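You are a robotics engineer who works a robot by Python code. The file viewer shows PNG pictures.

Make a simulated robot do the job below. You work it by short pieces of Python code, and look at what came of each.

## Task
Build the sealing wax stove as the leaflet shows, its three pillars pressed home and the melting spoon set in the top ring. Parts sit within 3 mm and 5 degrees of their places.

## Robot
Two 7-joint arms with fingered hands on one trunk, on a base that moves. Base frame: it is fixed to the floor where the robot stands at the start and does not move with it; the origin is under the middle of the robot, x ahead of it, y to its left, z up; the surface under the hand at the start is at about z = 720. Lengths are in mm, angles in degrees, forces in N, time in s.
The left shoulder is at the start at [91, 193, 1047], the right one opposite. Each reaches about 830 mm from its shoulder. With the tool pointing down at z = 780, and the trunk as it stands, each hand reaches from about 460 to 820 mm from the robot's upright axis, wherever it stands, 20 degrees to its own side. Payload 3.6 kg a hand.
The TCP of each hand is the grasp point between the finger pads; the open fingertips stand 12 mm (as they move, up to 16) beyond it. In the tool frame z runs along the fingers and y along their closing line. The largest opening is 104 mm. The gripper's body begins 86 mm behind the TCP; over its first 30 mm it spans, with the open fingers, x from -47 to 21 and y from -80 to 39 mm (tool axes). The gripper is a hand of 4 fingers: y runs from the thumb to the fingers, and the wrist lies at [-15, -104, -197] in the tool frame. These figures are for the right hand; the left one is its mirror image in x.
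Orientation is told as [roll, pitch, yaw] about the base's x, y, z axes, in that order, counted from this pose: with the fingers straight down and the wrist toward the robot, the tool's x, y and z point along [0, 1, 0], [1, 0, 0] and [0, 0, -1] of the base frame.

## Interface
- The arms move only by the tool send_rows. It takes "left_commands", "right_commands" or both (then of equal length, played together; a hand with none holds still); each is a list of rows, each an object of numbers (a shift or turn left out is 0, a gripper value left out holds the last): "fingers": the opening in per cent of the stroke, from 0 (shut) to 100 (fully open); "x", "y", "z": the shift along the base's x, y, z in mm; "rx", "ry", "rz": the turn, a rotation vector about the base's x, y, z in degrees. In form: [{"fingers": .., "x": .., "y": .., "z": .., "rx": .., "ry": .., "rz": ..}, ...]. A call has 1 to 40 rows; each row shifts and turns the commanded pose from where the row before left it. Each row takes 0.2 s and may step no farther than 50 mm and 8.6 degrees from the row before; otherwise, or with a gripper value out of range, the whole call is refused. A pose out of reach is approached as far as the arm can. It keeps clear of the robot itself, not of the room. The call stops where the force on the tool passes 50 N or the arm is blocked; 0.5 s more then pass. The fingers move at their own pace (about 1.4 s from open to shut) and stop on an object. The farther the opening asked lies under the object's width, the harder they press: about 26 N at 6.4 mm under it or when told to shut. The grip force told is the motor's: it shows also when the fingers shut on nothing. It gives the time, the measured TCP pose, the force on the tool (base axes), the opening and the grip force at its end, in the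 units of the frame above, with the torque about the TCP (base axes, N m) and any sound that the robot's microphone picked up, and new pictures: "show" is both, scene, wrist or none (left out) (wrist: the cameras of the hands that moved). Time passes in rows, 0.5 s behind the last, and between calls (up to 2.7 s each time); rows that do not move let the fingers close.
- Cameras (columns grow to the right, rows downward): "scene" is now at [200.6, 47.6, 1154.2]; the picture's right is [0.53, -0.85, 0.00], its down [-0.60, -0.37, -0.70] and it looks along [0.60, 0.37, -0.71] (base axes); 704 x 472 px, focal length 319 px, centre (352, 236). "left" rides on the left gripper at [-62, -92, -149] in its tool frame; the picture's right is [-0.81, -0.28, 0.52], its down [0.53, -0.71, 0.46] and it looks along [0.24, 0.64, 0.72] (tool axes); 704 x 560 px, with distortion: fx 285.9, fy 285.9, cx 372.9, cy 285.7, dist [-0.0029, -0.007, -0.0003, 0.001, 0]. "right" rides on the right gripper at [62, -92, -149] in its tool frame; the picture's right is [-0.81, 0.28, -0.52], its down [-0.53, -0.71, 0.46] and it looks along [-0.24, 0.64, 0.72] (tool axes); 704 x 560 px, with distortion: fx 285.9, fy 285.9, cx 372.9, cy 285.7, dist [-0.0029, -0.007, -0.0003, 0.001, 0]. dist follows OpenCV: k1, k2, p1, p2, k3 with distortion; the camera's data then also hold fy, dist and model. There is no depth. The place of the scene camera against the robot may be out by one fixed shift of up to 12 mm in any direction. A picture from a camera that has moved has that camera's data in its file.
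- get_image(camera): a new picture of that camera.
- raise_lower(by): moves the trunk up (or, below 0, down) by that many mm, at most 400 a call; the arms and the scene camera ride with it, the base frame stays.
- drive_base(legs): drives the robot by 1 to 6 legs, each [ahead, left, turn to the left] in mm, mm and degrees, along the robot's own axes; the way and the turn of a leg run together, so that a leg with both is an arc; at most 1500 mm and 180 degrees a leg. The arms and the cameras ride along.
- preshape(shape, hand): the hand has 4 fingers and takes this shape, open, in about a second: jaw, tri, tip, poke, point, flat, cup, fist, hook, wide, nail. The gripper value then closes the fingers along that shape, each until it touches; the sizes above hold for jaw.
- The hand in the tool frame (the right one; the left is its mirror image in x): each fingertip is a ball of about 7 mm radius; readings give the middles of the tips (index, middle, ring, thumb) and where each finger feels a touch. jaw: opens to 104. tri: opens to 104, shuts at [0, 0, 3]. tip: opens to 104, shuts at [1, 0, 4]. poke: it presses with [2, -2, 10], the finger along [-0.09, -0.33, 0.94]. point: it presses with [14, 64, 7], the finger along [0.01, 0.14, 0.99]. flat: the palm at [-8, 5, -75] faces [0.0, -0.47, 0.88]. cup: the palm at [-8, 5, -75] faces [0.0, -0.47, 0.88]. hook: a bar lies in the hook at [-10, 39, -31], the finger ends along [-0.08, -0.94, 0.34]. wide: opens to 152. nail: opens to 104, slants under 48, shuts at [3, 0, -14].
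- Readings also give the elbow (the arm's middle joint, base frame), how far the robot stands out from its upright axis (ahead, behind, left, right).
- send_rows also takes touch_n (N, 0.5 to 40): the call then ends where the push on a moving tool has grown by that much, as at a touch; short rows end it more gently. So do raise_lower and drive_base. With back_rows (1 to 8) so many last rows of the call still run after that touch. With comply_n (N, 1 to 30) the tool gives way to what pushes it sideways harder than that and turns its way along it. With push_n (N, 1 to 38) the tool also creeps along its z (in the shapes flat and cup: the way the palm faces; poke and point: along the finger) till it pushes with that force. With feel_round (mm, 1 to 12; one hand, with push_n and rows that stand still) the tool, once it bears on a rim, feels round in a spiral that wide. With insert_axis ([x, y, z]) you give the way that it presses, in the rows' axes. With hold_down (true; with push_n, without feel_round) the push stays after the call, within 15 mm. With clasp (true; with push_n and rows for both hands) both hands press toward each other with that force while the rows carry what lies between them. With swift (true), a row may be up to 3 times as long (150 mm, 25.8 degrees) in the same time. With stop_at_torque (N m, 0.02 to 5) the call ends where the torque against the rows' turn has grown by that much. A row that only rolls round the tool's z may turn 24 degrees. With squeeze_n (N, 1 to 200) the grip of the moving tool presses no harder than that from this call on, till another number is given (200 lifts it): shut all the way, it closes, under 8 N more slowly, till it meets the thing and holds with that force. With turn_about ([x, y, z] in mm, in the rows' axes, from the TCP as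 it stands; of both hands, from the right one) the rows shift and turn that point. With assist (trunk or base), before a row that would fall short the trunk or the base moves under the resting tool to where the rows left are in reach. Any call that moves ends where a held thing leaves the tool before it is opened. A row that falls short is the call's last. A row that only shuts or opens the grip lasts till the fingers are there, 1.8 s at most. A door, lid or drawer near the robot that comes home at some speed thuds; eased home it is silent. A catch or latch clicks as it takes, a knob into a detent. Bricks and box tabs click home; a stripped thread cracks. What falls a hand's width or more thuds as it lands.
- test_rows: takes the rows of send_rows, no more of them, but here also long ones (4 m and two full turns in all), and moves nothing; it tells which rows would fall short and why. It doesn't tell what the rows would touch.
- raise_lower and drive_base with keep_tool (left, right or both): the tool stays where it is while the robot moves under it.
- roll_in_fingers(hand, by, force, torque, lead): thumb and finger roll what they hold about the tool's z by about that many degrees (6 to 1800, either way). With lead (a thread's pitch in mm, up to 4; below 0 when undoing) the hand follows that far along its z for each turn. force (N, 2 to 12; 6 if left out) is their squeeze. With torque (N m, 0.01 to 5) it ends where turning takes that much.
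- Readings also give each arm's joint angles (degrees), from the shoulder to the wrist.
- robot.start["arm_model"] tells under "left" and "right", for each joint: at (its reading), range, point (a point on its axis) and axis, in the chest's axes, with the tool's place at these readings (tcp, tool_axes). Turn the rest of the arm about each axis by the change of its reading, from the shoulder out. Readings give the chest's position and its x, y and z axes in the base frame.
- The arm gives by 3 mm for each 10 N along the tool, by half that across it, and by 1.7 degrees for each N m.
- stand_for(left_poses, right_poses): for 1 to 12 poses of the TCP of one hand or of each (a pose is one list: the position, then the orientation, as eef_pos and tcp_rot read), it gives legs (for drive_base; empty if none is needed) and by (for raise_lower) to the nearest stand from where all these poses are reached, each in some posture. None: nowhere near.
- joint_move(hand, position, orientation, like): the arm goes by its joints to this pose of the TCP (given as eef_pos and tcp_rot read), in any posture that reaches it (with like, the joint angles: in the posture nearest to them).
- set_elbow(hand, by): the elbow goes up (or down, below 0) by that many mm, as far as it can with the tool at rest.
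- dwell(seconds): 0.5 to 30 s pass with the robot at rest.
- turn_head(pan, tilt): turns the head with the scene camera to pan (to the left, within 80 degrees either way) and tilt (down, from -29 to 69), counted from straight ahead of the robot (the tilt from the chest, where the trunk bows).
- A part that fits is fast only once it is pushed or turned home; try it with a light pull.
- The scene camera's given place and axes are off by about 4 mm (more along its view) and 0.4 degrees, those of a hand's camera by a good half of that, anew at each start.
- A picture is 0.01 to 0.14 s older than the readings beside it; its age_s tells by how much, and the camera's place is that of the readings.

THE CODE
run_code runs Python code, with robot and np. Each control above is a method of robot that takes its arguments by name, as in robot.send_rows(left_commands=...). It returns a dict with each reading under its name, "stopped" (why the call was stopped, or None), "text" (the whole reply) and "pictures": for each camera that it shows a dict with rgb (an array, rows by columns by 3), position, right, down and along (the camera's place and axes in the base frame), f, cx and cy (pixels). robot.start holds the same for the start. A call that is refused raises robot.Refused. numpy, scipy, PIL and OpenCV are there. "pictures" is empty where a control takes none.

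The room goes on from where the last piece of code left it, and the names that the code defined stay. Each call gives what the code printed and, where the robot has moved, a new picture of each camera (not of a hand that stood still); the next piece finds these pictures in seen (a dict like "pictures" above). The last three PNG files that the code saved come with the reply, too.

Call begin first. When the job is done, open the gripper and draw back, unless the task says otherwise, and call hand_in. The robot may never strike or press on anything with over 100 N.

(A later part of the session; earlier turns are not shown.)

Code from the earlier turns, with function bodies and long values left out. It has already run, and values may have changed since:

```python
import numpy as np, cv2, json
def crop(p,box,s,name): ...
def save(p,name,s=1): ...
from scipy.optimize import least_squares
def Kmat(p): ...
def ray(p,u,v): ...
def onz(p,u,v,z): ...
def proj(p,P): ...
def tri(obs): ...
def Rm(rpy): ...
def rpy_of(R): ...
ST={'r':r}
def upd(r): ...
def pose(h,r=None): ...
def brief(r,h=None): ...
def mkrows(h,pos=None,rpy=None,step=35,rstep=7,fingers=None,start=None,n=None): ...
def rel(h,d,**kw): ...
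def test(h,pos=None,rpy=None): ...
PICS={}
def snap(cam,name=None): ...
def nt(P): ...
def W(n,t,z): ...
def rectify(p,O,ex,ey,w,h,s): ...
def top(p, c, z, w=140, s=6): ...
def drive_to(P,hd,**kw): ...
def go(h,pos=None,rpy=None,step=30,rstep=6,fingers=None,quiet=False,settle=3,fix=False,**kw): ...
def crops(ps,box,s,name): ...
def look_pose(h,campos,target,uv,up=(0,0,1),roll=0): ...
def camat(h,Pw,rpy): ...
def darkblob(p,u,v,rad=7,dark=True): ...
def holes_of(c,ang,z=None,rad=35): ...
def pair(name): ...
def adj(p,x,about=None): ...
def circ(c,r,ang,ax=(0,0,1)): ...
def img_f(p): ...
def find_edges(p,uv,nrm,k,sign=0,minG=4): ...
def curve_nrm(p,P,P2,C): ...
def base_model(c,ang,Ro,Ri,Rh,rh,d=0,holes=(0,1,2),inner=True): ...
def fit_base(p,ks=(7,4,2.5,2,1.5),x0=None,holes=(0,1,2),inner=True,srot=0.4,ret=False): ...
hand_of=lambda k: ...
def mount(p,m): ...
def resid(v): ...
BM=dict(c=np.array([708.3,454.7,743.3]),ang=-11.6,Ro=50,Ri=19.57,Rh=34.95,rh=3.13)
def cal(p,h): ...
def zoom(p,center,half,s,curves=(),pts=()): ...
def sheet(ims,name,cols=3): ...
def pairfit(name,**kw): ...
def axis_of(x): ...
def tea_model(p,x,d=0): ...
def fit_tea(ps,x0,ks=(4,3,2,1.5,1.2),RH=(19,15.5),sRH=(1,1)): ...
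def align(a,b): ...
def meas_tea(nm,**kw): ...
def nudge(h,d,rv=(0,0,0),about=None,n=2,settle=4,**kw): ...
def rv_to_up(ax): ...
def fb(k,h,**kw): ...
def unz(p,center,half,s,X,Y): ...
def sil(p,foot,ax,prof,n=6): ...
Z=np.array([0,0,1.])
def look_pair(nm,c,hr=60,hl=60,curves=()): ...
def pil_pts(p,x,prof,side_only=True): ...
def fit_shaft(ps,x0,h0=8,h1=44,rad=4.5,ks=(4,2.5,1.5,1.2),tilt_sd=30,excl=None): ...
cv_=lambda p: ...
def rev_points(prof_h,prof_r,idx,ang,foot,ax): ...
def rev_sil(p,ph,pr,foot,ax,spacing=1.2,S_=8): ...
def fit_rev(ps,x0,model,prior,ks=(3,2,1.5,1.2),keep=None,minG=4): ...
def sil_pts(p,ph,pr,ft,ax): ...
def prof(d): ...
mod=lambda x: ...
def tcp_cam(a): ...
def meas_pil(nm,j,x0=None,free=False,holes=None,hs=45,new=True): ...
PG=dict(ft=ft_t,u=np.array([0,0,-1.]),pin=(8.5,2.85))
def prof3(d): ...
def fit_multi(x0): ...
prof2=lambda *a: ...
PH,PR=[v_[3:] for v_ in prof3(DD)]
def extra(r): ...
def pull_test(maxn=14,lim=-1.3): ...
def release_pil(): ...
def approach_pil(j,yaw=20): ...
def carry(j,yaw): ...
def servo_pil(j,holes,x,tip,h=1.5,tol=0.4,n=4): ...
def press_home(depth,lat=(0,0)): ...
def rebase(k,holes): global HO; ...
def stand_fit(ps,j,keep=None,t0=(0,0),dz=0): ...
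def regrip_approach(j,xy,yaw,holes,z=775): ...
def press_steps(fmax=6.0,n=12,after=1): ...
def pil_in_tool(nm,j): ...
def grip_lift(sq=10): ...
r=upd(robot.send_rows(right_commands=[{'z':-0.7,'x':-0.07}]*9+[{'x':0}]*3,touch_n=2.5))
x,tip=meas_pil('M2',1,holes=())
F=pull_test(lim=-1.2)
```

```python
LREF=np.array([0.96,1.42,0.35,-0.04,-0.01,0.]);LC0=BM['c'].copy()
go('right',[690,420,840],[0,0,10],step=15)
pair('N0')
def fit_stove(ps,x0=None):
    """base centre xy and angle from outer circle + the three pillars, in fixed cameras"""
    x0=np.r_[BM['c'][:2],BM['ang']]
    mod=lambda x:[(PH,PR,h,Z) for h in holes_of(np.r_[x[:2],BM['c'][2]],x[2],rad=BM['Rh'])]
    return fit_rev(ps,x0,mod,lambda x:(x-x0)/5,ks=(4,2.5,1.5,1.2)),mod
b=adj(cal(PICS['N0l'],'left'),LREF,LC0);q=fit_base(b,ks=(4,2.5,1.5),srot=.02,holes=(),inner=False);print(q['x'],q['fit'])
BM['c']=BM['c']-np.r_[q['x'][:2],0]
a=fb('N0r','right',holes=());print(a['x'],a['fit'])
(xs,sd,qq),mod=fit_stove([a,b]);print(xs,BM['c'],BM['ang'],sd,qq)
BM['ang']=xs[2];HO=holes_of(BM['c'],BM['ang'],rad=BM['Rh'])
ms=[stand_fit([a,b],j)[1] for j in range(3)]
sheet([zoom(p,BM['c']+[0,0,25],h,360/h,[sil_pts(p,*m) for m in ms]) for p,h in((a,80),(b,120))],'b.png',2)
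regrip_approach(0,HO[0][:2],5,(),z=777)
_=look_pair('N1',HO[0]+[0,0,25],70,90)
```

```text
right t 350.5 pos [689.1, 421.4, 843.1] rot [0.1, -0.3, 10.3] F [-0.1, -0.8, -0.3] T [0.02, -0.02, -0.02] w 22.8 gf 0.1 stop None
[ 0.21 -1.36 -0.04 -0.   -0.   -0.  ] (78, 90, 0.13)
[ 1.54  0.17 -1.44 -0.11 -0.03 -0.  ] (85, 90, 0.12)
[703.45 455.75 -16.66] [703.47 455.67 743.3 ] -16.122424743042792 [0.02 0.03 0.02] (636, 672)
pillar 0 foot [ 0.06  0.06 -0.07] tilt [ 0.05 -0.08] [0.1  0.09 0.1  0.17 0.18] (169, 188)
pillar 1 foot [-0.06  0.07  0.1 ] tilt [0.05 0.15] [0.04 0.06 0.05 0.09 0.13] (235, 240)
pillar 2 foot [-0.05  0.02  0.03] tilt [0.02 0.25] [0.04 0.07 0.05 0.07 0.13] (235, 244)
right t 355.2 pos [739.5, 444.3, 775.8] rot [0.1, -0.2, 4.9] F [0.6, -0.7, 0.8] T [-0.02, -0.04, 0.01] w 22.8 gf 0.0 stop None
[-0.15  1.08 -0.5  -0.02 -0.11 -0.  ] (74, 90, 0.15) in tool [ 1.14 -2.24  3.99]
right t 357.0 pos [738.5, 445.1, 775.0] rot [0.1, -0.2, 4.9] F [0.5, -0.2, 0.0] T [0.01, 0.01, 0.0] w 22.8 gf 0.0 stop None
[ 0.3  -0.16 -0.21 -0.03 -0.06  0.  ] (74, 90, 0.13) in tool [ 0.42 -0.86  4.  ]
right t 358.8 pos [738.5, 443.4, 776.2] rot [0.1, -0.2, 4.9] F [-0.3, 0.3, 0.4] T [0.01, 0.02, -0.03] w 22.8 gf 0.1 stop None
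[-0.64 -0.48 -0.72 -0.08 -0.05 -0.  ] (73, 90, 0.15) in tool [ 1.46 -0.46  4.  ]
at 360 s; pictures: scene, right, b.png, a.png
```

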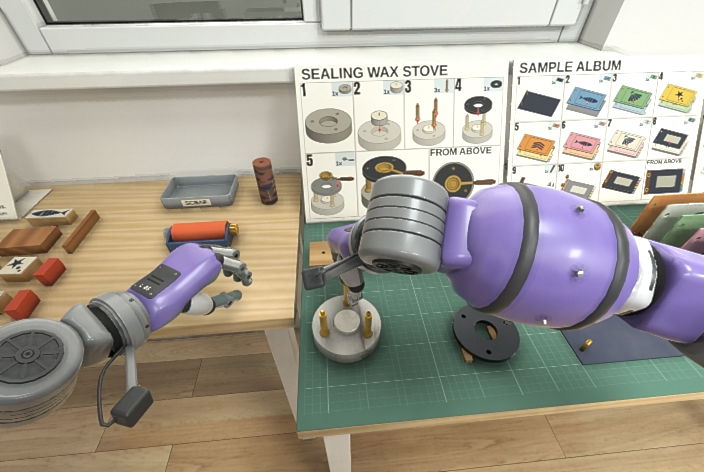

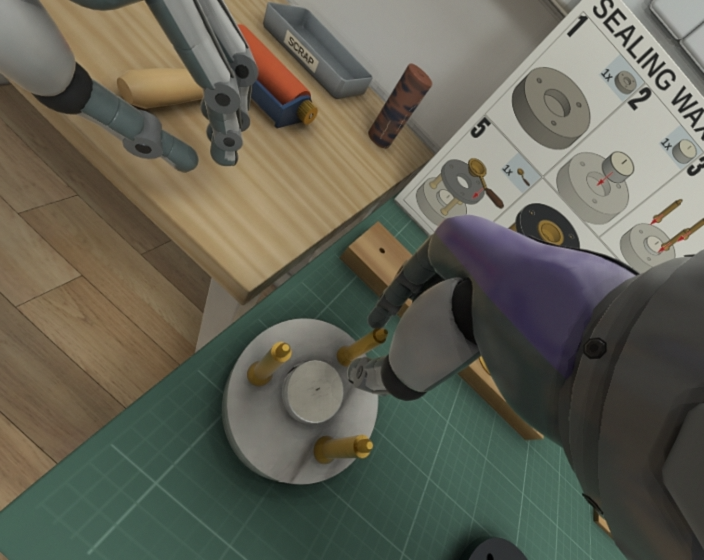

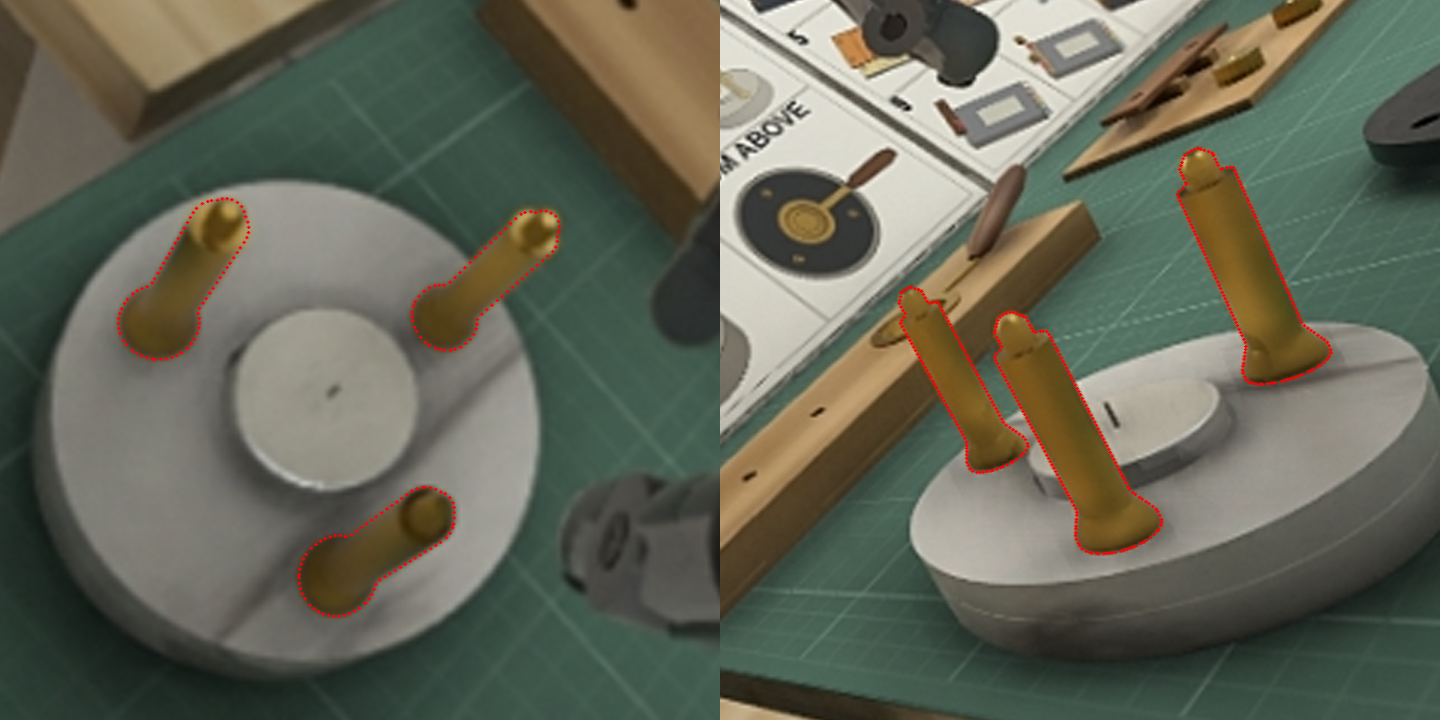

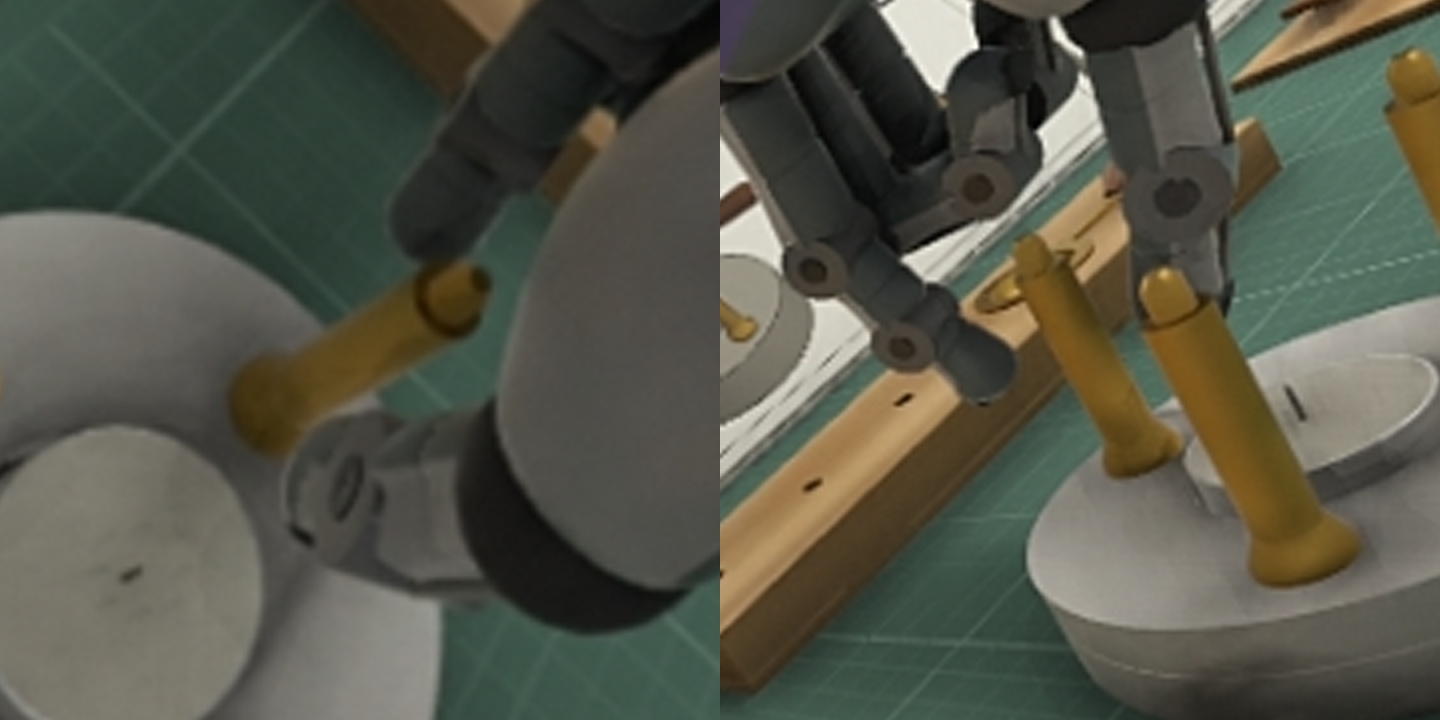

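```python
r=upd(robot.send_rows(right_commands=[{'fingers':0}]+[{'x':0}]*10,squeeze_n=7))
brief(r,'right');print(r['right_fingertips'],r.get('right_touch'),r.get('right_mean force'),extra(r))
F=pull_test(maxn=7,lim=-1.2)
if F<-1.0: release_pil()
```

```text
right t 363.0 pos [738.5, 443.2, 775.9] rot [0.0, -0.2, 4.9] F [0.4, -0.4, 0.4] T [0.02, 0.0, 0.0] w 3.2 gf 7.1 stop None
[[0.7, 8.2, 3.5], [-8.0, -2.2, -59.4], [-25.1, -3.9, -65.8], [0.2, -11.7, 2.6]] [[2.0, 3.6, 3.5], None, None, [0.9, -6.8, 2.4]] [-0.03, -0.74, 0.26] []
[738.5, 443.2, 775.9] [-0.23, -0.89, -0.03] []
[738.5, 443.1, 776.1] [-0.15, -0.35, -1.02] []
[738.5, 443.0, 776.0] [-0.39, -0.6, -1.44] []
[-0.05, -0.39, -0.16] []
right t 370.2 pos [738.5, 443.1, 776.0] rot [0.1, -0.2, 4.9] F [-0.7, -0.1, -0.5] T [0.0, 0.01, -0.01] w 26.8 gf 0.1 stop None
[]
right t 372.3 pos [738.5, 444.9, 825.1] rot [0.1, -0.2, 4.9] F [0.0, -0.7, 0.3] T [0.01, -0.02, 0.03] w 26.8 gf 0.1 stop None
at 372 s; pictures: scene, right
```

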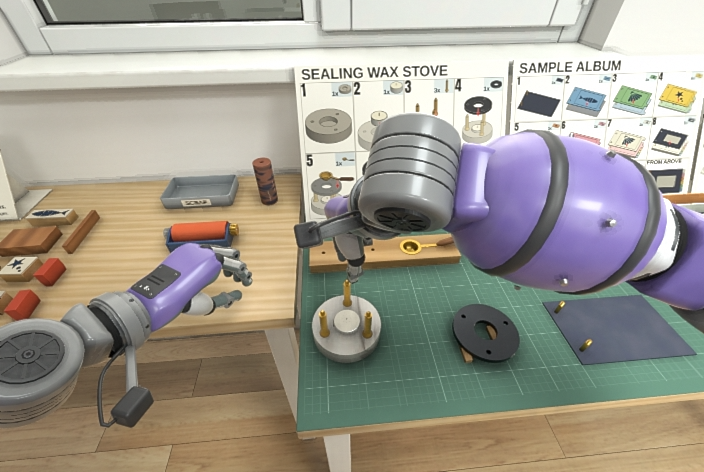

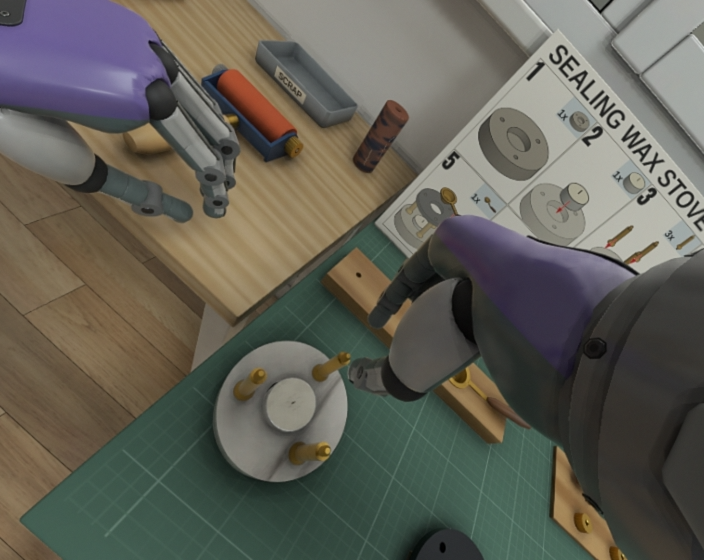

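```python
go('right',[720,400,850],[0,0,10],step=20,quiet=True)
RC=np.array([645,258,733.])
for i,(d,rpy) in enumerate([((10,-70,75),(0,0,0)),((45,-55,65),(0,0,50)),((50,-40,80),(0,-30,10))]):
    go('right',RC+d,rpy,step=20); pair('R%d'%i)
RP=[cal(PICS['R%dr'%i],'right') for i in range(3)]
def bright(im,g=0.55): return (255*(im/255.)**g).astype(np.uint8)
sheet([bright(zoom(p,RC,90,3.1)) for p in RP]+[bright(top(p,RC,733,w=140,s=4)) for p in RP],'a.png',3)
```

```text
right t 376.7 pos [655.9, 190.3, 808.1] rot [-0.1, 0.0, 0.2] F [-0.2, -0.6, -0.4] T [0.01, 0.0, -0.02] w 26.8 gf 0.1 stop None
right t 379.7 pos [688.8, 202.4, 798.9] rot [-0.2, 0.0, 49.9] F [0.0, 0.2, -0.2] T [0.03, 0.02, 0.01] w 26.8 gf 0.0 stop None
right t 382.7 pos [695.2, 218.1, 812.9] rot [0.1, -30.0, 10.3] F [-0.1, 0.3, 0.4] T [-0.01, -0.01, -0.01] w 26.9 gf 0.0 stop None
at 383 s; pictures: scene, right, a.png
```

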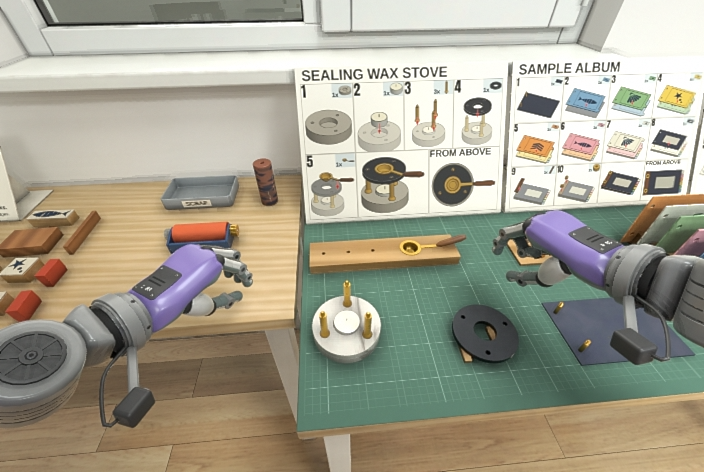

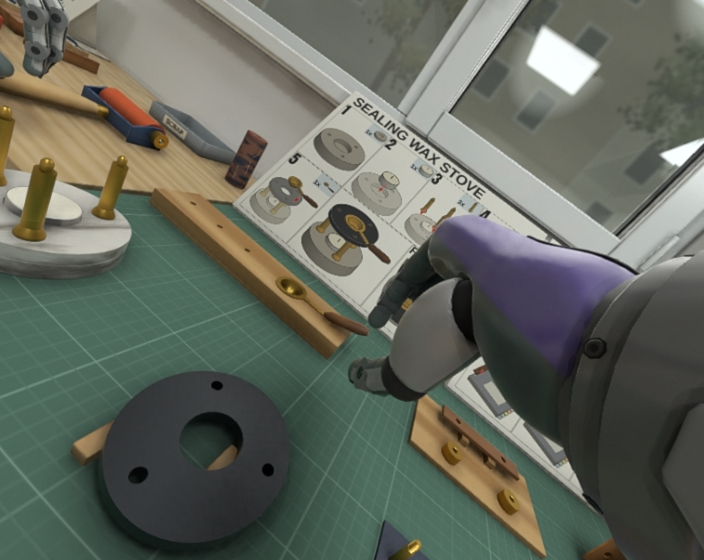

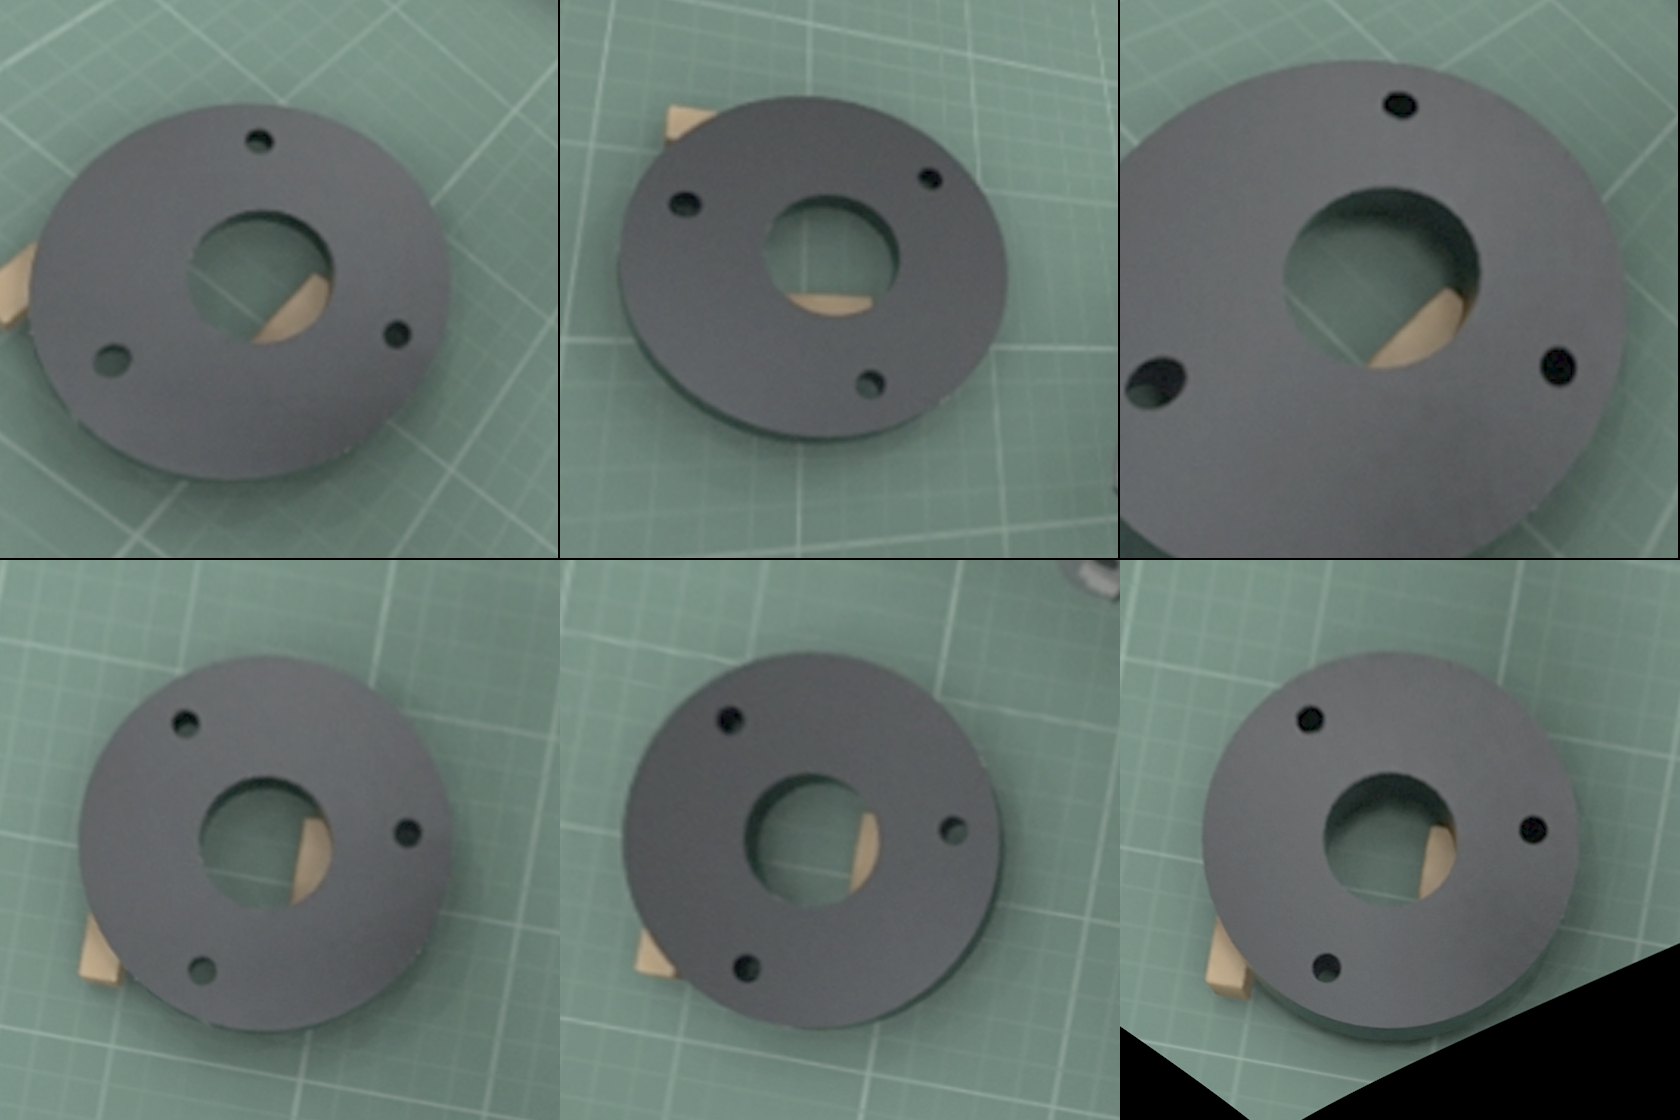

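```python
def ring_model(x,dims,d=0,p=None):
    """x: top centre(3), tilt(2), angle ; dims: Ro,Ri,Rh,rh,T"""
    c=x[:3];ax=axis_of(x[3:5]);Ro,Ri,Rh,rh,T=dims
    Ps=[];Cs=[];lab=[]
    def add(cc,r_,st,l):
        a=np.arange(0,360,st)+d;Ps.append(circ(cc,r_,a,ax));Cs.append(np.tile(cc,(len(a),1)));lab.extend([l]*len(a))
    add(c,Ro,4.,0);add(c,Ri,8.,1);add(c-ax*T,Ro,4.,2);add(c-ax*T,Ri,8.,3)
    for hc in ring_holes(x,dims): add(hc,rh,20.,4)
    return np.vstack(Ps),np.vstack(Cs),np.array(lab)
def ring_holes(x,dims): return circ(x[:3],dims[2],x[5]+np.array([0,120,240.]),axis_of(x[3:5]))
def ring_vis(p,P,C,lab):
    f=((P-C)*(p['position']-P)).sum(1)
    return np.where(lab==2,f>0,np.where(lab==3,f<0,True))
def gam(p):
    q=dict(p);q.pop('_f',None);q['rgb']=255*(p['rgb']/255.)**0.7;return q
def fit_ring(ps,x0,dims,free=False,ks=(5,3.5,2.5,1.5,1.2),keep=None):
    ps=[gam(p) for p in ps]
    x=np.r_[x0,dims] if free else np.array(x0,float);D=lambda x:x[6:] if free else dims;xi=x.copy()
    for k in ks:
        obs=[]
        for ip,p in enumerate(ps):
            P,C,lab=ring_model(x,D(x));P2,_,_=ring_model(x,D(x),0.5)
            uv,n=curve_nrm(p,P,P2,C);e,ok=find_edges(p,uv,n,k,minG=3);ok&=ring_vis(p,P,C,lab)
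            if keep: ok&=keep(ip,p,P,uv,lab)
            obs.append((p,ok,e,n))
        def f(x):
            P=ring_model(x,D(x))[0]
            return np.concatenate([((proj(p,P[ok])-e[ok])*n[ok]).sum(1)/0.3 for p,ok,e,n in obs]+[(x-xi)/6])
        s=least_squares(f,x,loss='cauchy',f_scale=max(1,k/1.5));x=s.x
    r_=f(x)[:-len(x)]*.3
    return x,np.sqrt(np.diag(np.linalg.pinv(s.jac.T@s.jac))),(int((abs(r_)<.6).sum()),len(r_))
def ring_curve(p,x,dims):
    P,C,lab=ring_model(x,dims);return P[ring_vis(p,P,C,lab)]
x,sd,q=fit_ring(RP,[645.5,261,733.5,0,0,33],[46.5,16.5,35,3.4,6],free=True);print(x,sd,q)
RX=x[:6].copy();RD=x[6:].copy()
for p in RP: print(fit_ring([p],RX,RD,ks=(2.5,1.5,1.2))[0])
sheet([zoom(p,RX[:3],100,2.8,[ring_curve(p,RX,RD)]) for p in RP],'a.png',3)
```

```text
[643.11 261.68 736.52  -0.15   0.44  33.79  46.08  16.34  35.15   3.42   0.02] [0.06 0.03 0.14 0.17 0.17 0.1  0.05 0.04 0.06 0.04 0.15] (343, 414)
[643.06 261.63 736.75  -0.     0.02  33.86]
[643.01 262.25 737.73  -1.61  -2.71  34.31]
[642.7  260.36 736.63  -0.02  -0.11  33.78]
at 383 s; pictures: a.png
```

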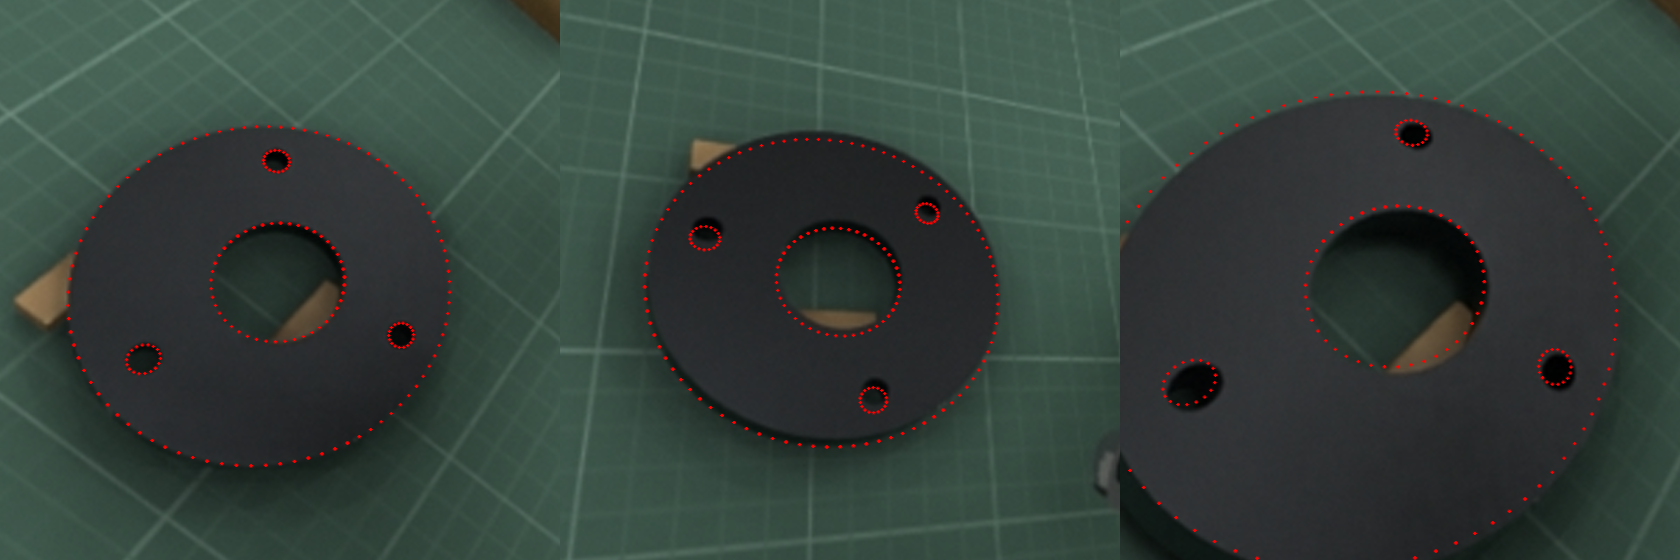

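```python
def fit_ring(ps,x0,dims,free=False,ks=(5,3.5,2.5,1.5,1.2),keep=None,sp=None):
    ps=[gam(p) for p in ps]
    x=np.r_[x0,dims] if free else np.array(x0,float);D=lambda x:x[6:] if free else dims;xi=x.copy()
    sp=np.full(len(x),6.) if sp is None else np.array(sp,float)
    for k in ks:
        obs=[]
        for ip,p in enumerate(ps):
            P,C,lab=ring_model(x,D(x));P2,_,_=ring_model(x,D(x),0.5)
            uv,n=curve_nrm(p,P,P2,C);e,ok=find_edges(p,uv,n,k,minG=3);ok&=ring_vis(p,P,C,lab)
            # top and bottom edges too close for this search width: keep only unambiguous ones
            ax=axis_of(x[3:5]);sep=np.abs(((proj(p,P-ax*D(x)[4])-uv)*n).sum(1));f_=((P-C)*(p['position']-P)).sum(1)
            amb=((lab==0)&(f_>0))|(lab==2)|((lab==1)&(f_<0))|(lab==3)
            ok&=~(amb&(sep<k+1.2))
            if keep: ok&=keep(ip,p,P,uv,lab)
            obs.append((p,ok,e,n))
        def f(x):
            P=ring_model(x,D(x))[0]
            return np.concatenate([((proj(p,P[ok])-e[ok])*n[ok]).sum(1)/0.3 for p,ok,e,n in obs]+[(x-xi)/sp])
        s=least_squares(f,x,loss='cauchy',f_scale=max(1,k/1.5));x=s.x
    r_=f(x)[:-len(x)]*.3
    return x,np.sqrt(np.diag(np.linalg.pinv(s.jac.T@s.jac))),(int((abs(r_)<.6).sum()),len(r_))
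res=[]
for p in RP:
    x,sd,q=fit_ring([p],[644,262,735,0,0,33.8],[46,16.3,35,3.4,6],free=True,sp=[6,6,6,.2,.2,5,2,2,.01,1,2]);print(x,sd,q);res.append(x)
sheet([bright(zoom(p,x[:3],100,2.8,[ring_curve(p,x[:6],x[6:])])) for p,x in zip(RP,res)],'a.png',3)
```

```text
[642.81 261.59 737.4   -0.04   0.05  33.85  45.98  16.32  35.     3.43   7.4 ] [0.13 0.04 0.36 0.16 0.17 0.1  0.08 0.06 0.01 0.04 0.26] (145, 147)
[643.54 263.17 738.34  -0.11  -0.15  33.63  45.87  16.32  35.     3.4    7.52] [0.12 0.17 0.4  0.16 0.18 0.11 0.09 0.06 0.01 0.05 0.19] (188, 190)
[642.4  260.33 737.07  -0.07  -0.08  33.75  45.93  16.32  35.     3.43   7.92] [0.16 0.03 0.23 0.09 0.09 0.09 0.07 0.04 0.01 0.04 0.13] (178, 184)
at 383 s; pictures: a.png
```

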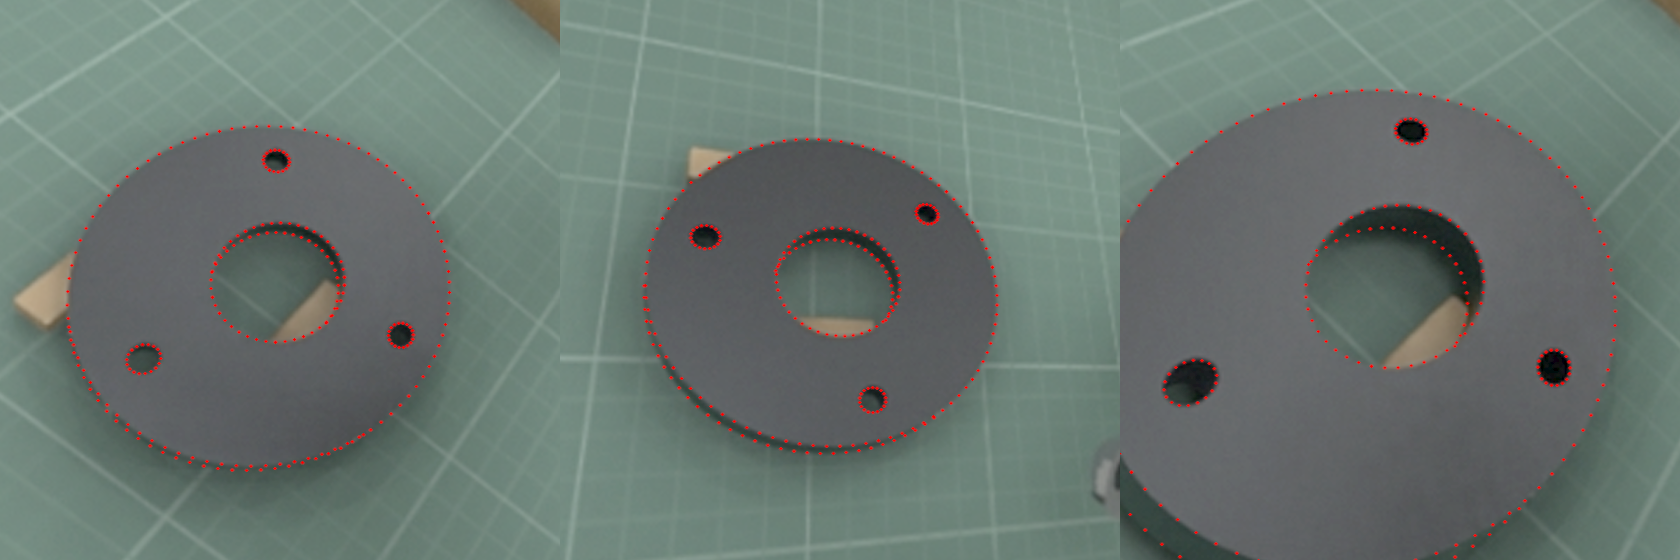

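```python
RD=np.array([45.95,16.32,35,3.42,7.9]);RX=np.array([642.9,261.7,737.3,0,0,33.75])
go('right',[660,240,830],[0,0,40],step=20,quiet=True)
r=upd(robot.preshape(shape='tri',hand='right'))
r=upd(robot.send_rows(right_commands=[{'fingers':100},{'x':0}]));print(r['right_fingertips'],r['right_grip_width'])
test('right',np.r_[RX[:2],736.8],[0,0,65])
go('right',np.r_[RX[:2],790],[0,0,65],step=15,quiet=True)
go('right',np.r_[RX[:2],756],[0,0,65],step=6)
def ring_in_tool(nm,show=True):
    pair(nm);a=cal(PICS[nm+'r'],'right')
    x,sd,q=fit_ring([a],RX,RD,sp=[3,3,1,.2,.2,1]);t,R=tcp_cam(a);o=R.T@(x[:3]-t);print(x,q,'in tool',o)
    tips=np.array([t+R@np.array(f) for f in ST['r']['right_fingertips']])
    sheet([bright(zoom(a,x[:3],130,3,[ring_curve(a,x,RD),(tips,(0,255,0))])),zoom(cal(PICS[nm+'l'],'left'),x[:3],65,6)],'a.png',2)
    return o,R,x
o,R,x=ring_in_tool('Q0')
```

```text
[[9.5, 57.6, 3.3], [-8.7, 60.0, 3.7], [-24.9, -7.4, -54.5], [0.3, -60.8, 2.1]] 96.9
every row is in reach
right fingertips at the last pose, as now bent (base frame): [[657.0, 319.0, 733.0], [674.0, 312.0, 732.0], [661.0, 245.0, 791.0], [615.0, 208.0, 734.0]]
right t 390.5 pos [643.7, 261.4, 755.4] rot [0.1, 0.2, 64.7] F [0.0, -0.2, -0.4] T [0.03, 0.0, -0.01] w 96.9 gf 0.0 stop None
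[642.68 262.36 736.78  -0.14  -0.1   33.69] (158, 165) in tool [ 1.99  2.51 19.3 ]
at 391 s; pictures: scene, right, a.png
```

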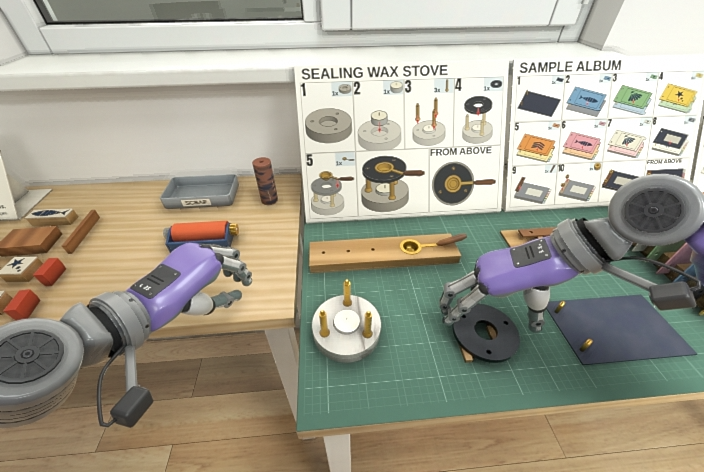

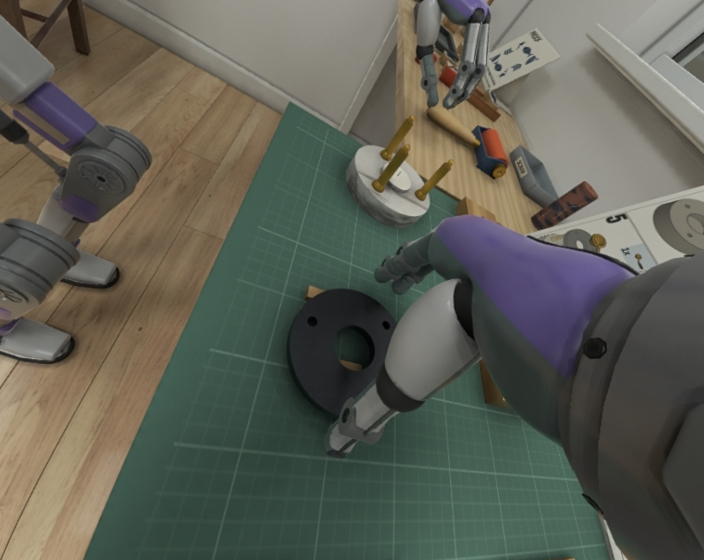

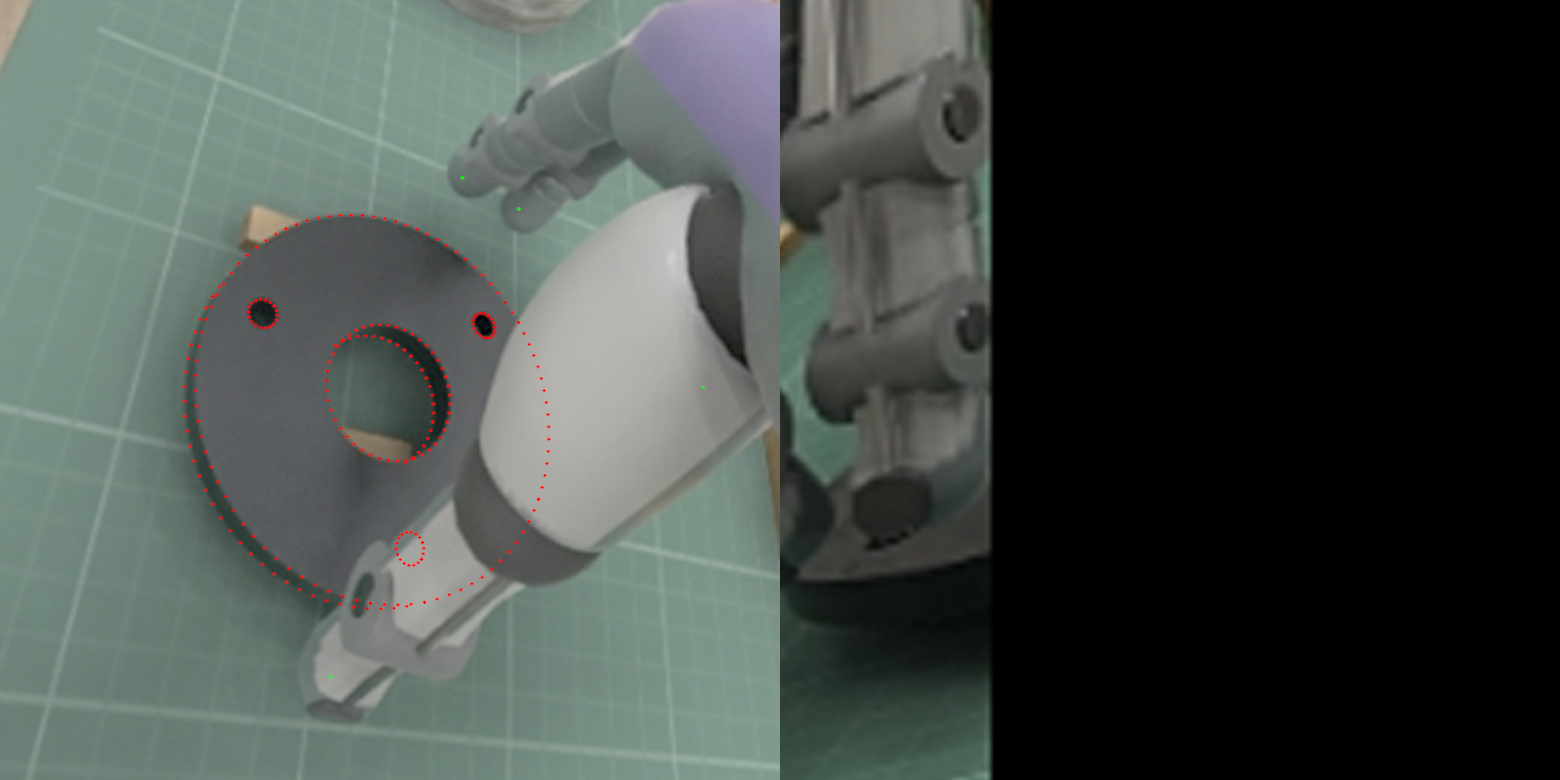

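```python
nudge('right',R@np.array([o[0]-0.2,o[1]+1.0,0]),n=2,settle=2)
r=upd(robot.send_rows(right_commands=[{'z':-(o[2]+0.3)/10}]*10+[{'x':0}]*3,touch_n=2.5));brief(r,'right');print(r.get('right_touch'))
o,R,x=ring_in_tool('Q1')
```

```text
right t 394.0 pos [643.3, 264.7, 756.6] rot [0.3, 0.0, 65.2] F [-0.9, 0.2, 0.6] T [0.0, -0.02, 0.0] w 96.9 gf 0.1 stop None
right t 396.8 pos [643.6, 264.5, 736.2] rot [0.3, -0.1, 65.2] F [-0.5, -0.3, -0.2] T [-0.01, 0.01, 0.01] w 96.9 gf 0.0 stop None
None
[643.62 261.73 738.38  -0.25   0.01  33.35] (122, 135) in tool [-0.7  -1.42 -0.22]
at 397 s; pictures: scene, right, a.png
```

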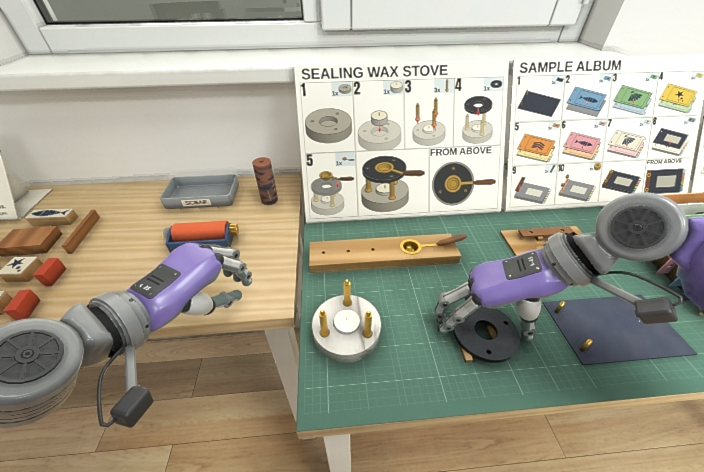

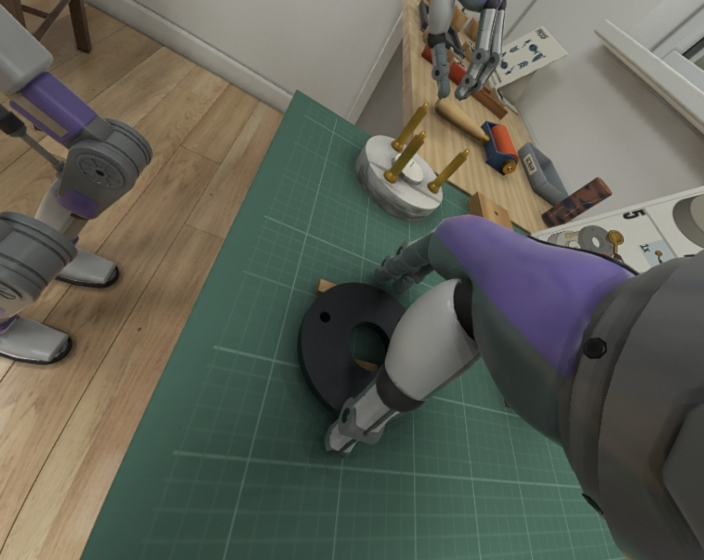

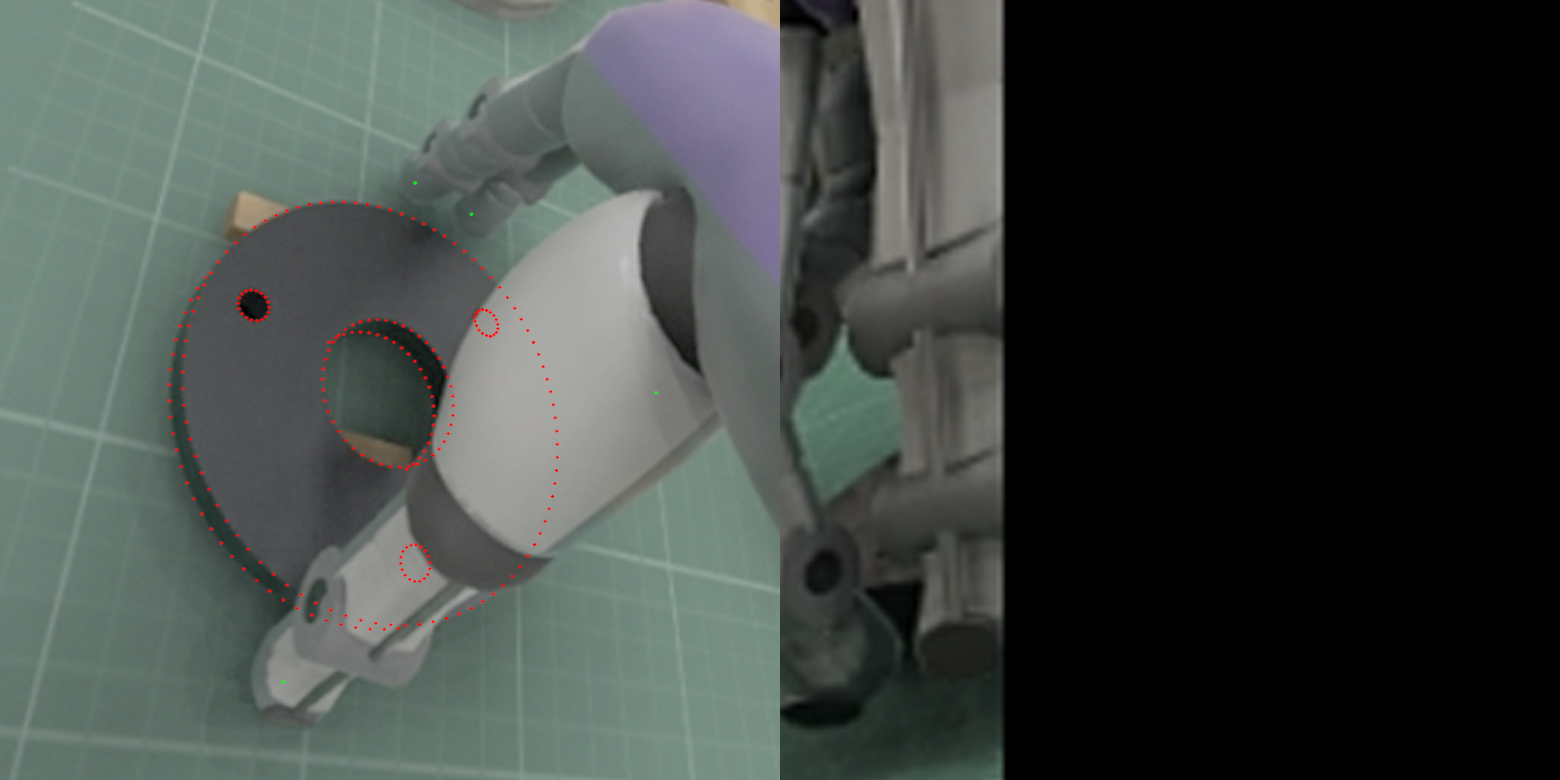

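```python
r=upd(robot.send_rows(right_commands=[{'fingers':60}]+[{'x':0}]*10,squeeze_n=9))
brief(r,'right');print(r['right_fingertips'],r.get('right_touch'),r.get('right_mean force'),extra(r))
tc=r.get('right_touch')
if tc and tc[0] and tc[1] and tc[3]:
    r=upd(robot.send_rows(right_commands=[{'z':1.2}]*10+[{'x':0}]*6));brief(r,'right');print(r['right_fingertips'],r.get('right_touch'),r.get('right_mean force'),extra(r))
    pair('Q2');a=cal(PICS['Q2r'],'right');t,R=tcp_cam(a)
    x,sd,q=fit_ring([a],np.r_[t+R@o,0,0,33.5],RD,ks=(7,5,3.5,2.5,1.5,1.2));print(x,sd,q,R.T@(x[:3]-t))
    sheet([bright(zoom(a,x[:3],130,3,[ring_curve(a,x,RD)]))],'a.png',1)
```

```text
right t 402.0 pos [643.7, 264.4, 736.0] rot [0.3, 0.0, 65.2] F [-0.2, 0.2, 0.3] T [0.02, -0.01, -0.01] w 84.1 gf 9.5 stop None
[[9.1, 50.1, 4.0], [-8.9, 50.8, 3.8], [-25.6, -4.9, -66.1], [0.0, -49.7, 3.3]] [[9.7, 45.8, 3.4], [-8.4, 46.1, 4.0], None, [0.8, -44.9, 1.2]] [0.07, 0.12, -0.08] []
right t 405.3 pos [643.3, 264.2, 748.4] rot [0.3, 0.0, 65.2] F [-0.1, 0.2, -2.1] T [-0.02, 0.01, -0.02] w 84.6 gf 8.9 stop None
[[9.1, 49.0, 4.0], [-9.5, 50.0, 4.2], [-25.0, -4.6, -67.0], [0.7, -50.9, 3.7]] [[8.9, 44.9, 3.2], [-7.3, 45.1, 4.2], None, [1.4, -45.1, 1.4]] [-0.13, 0.11, -0.87] []
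[644.32 265.42 749.1   -0.55   0.3   33.55] [0.14 0.14 0.3  0.19 0.22 0.14] (119, 133) [-0.05  1.7  -0.6 ]
at 406 s; pictures: scene, right, a.png
```

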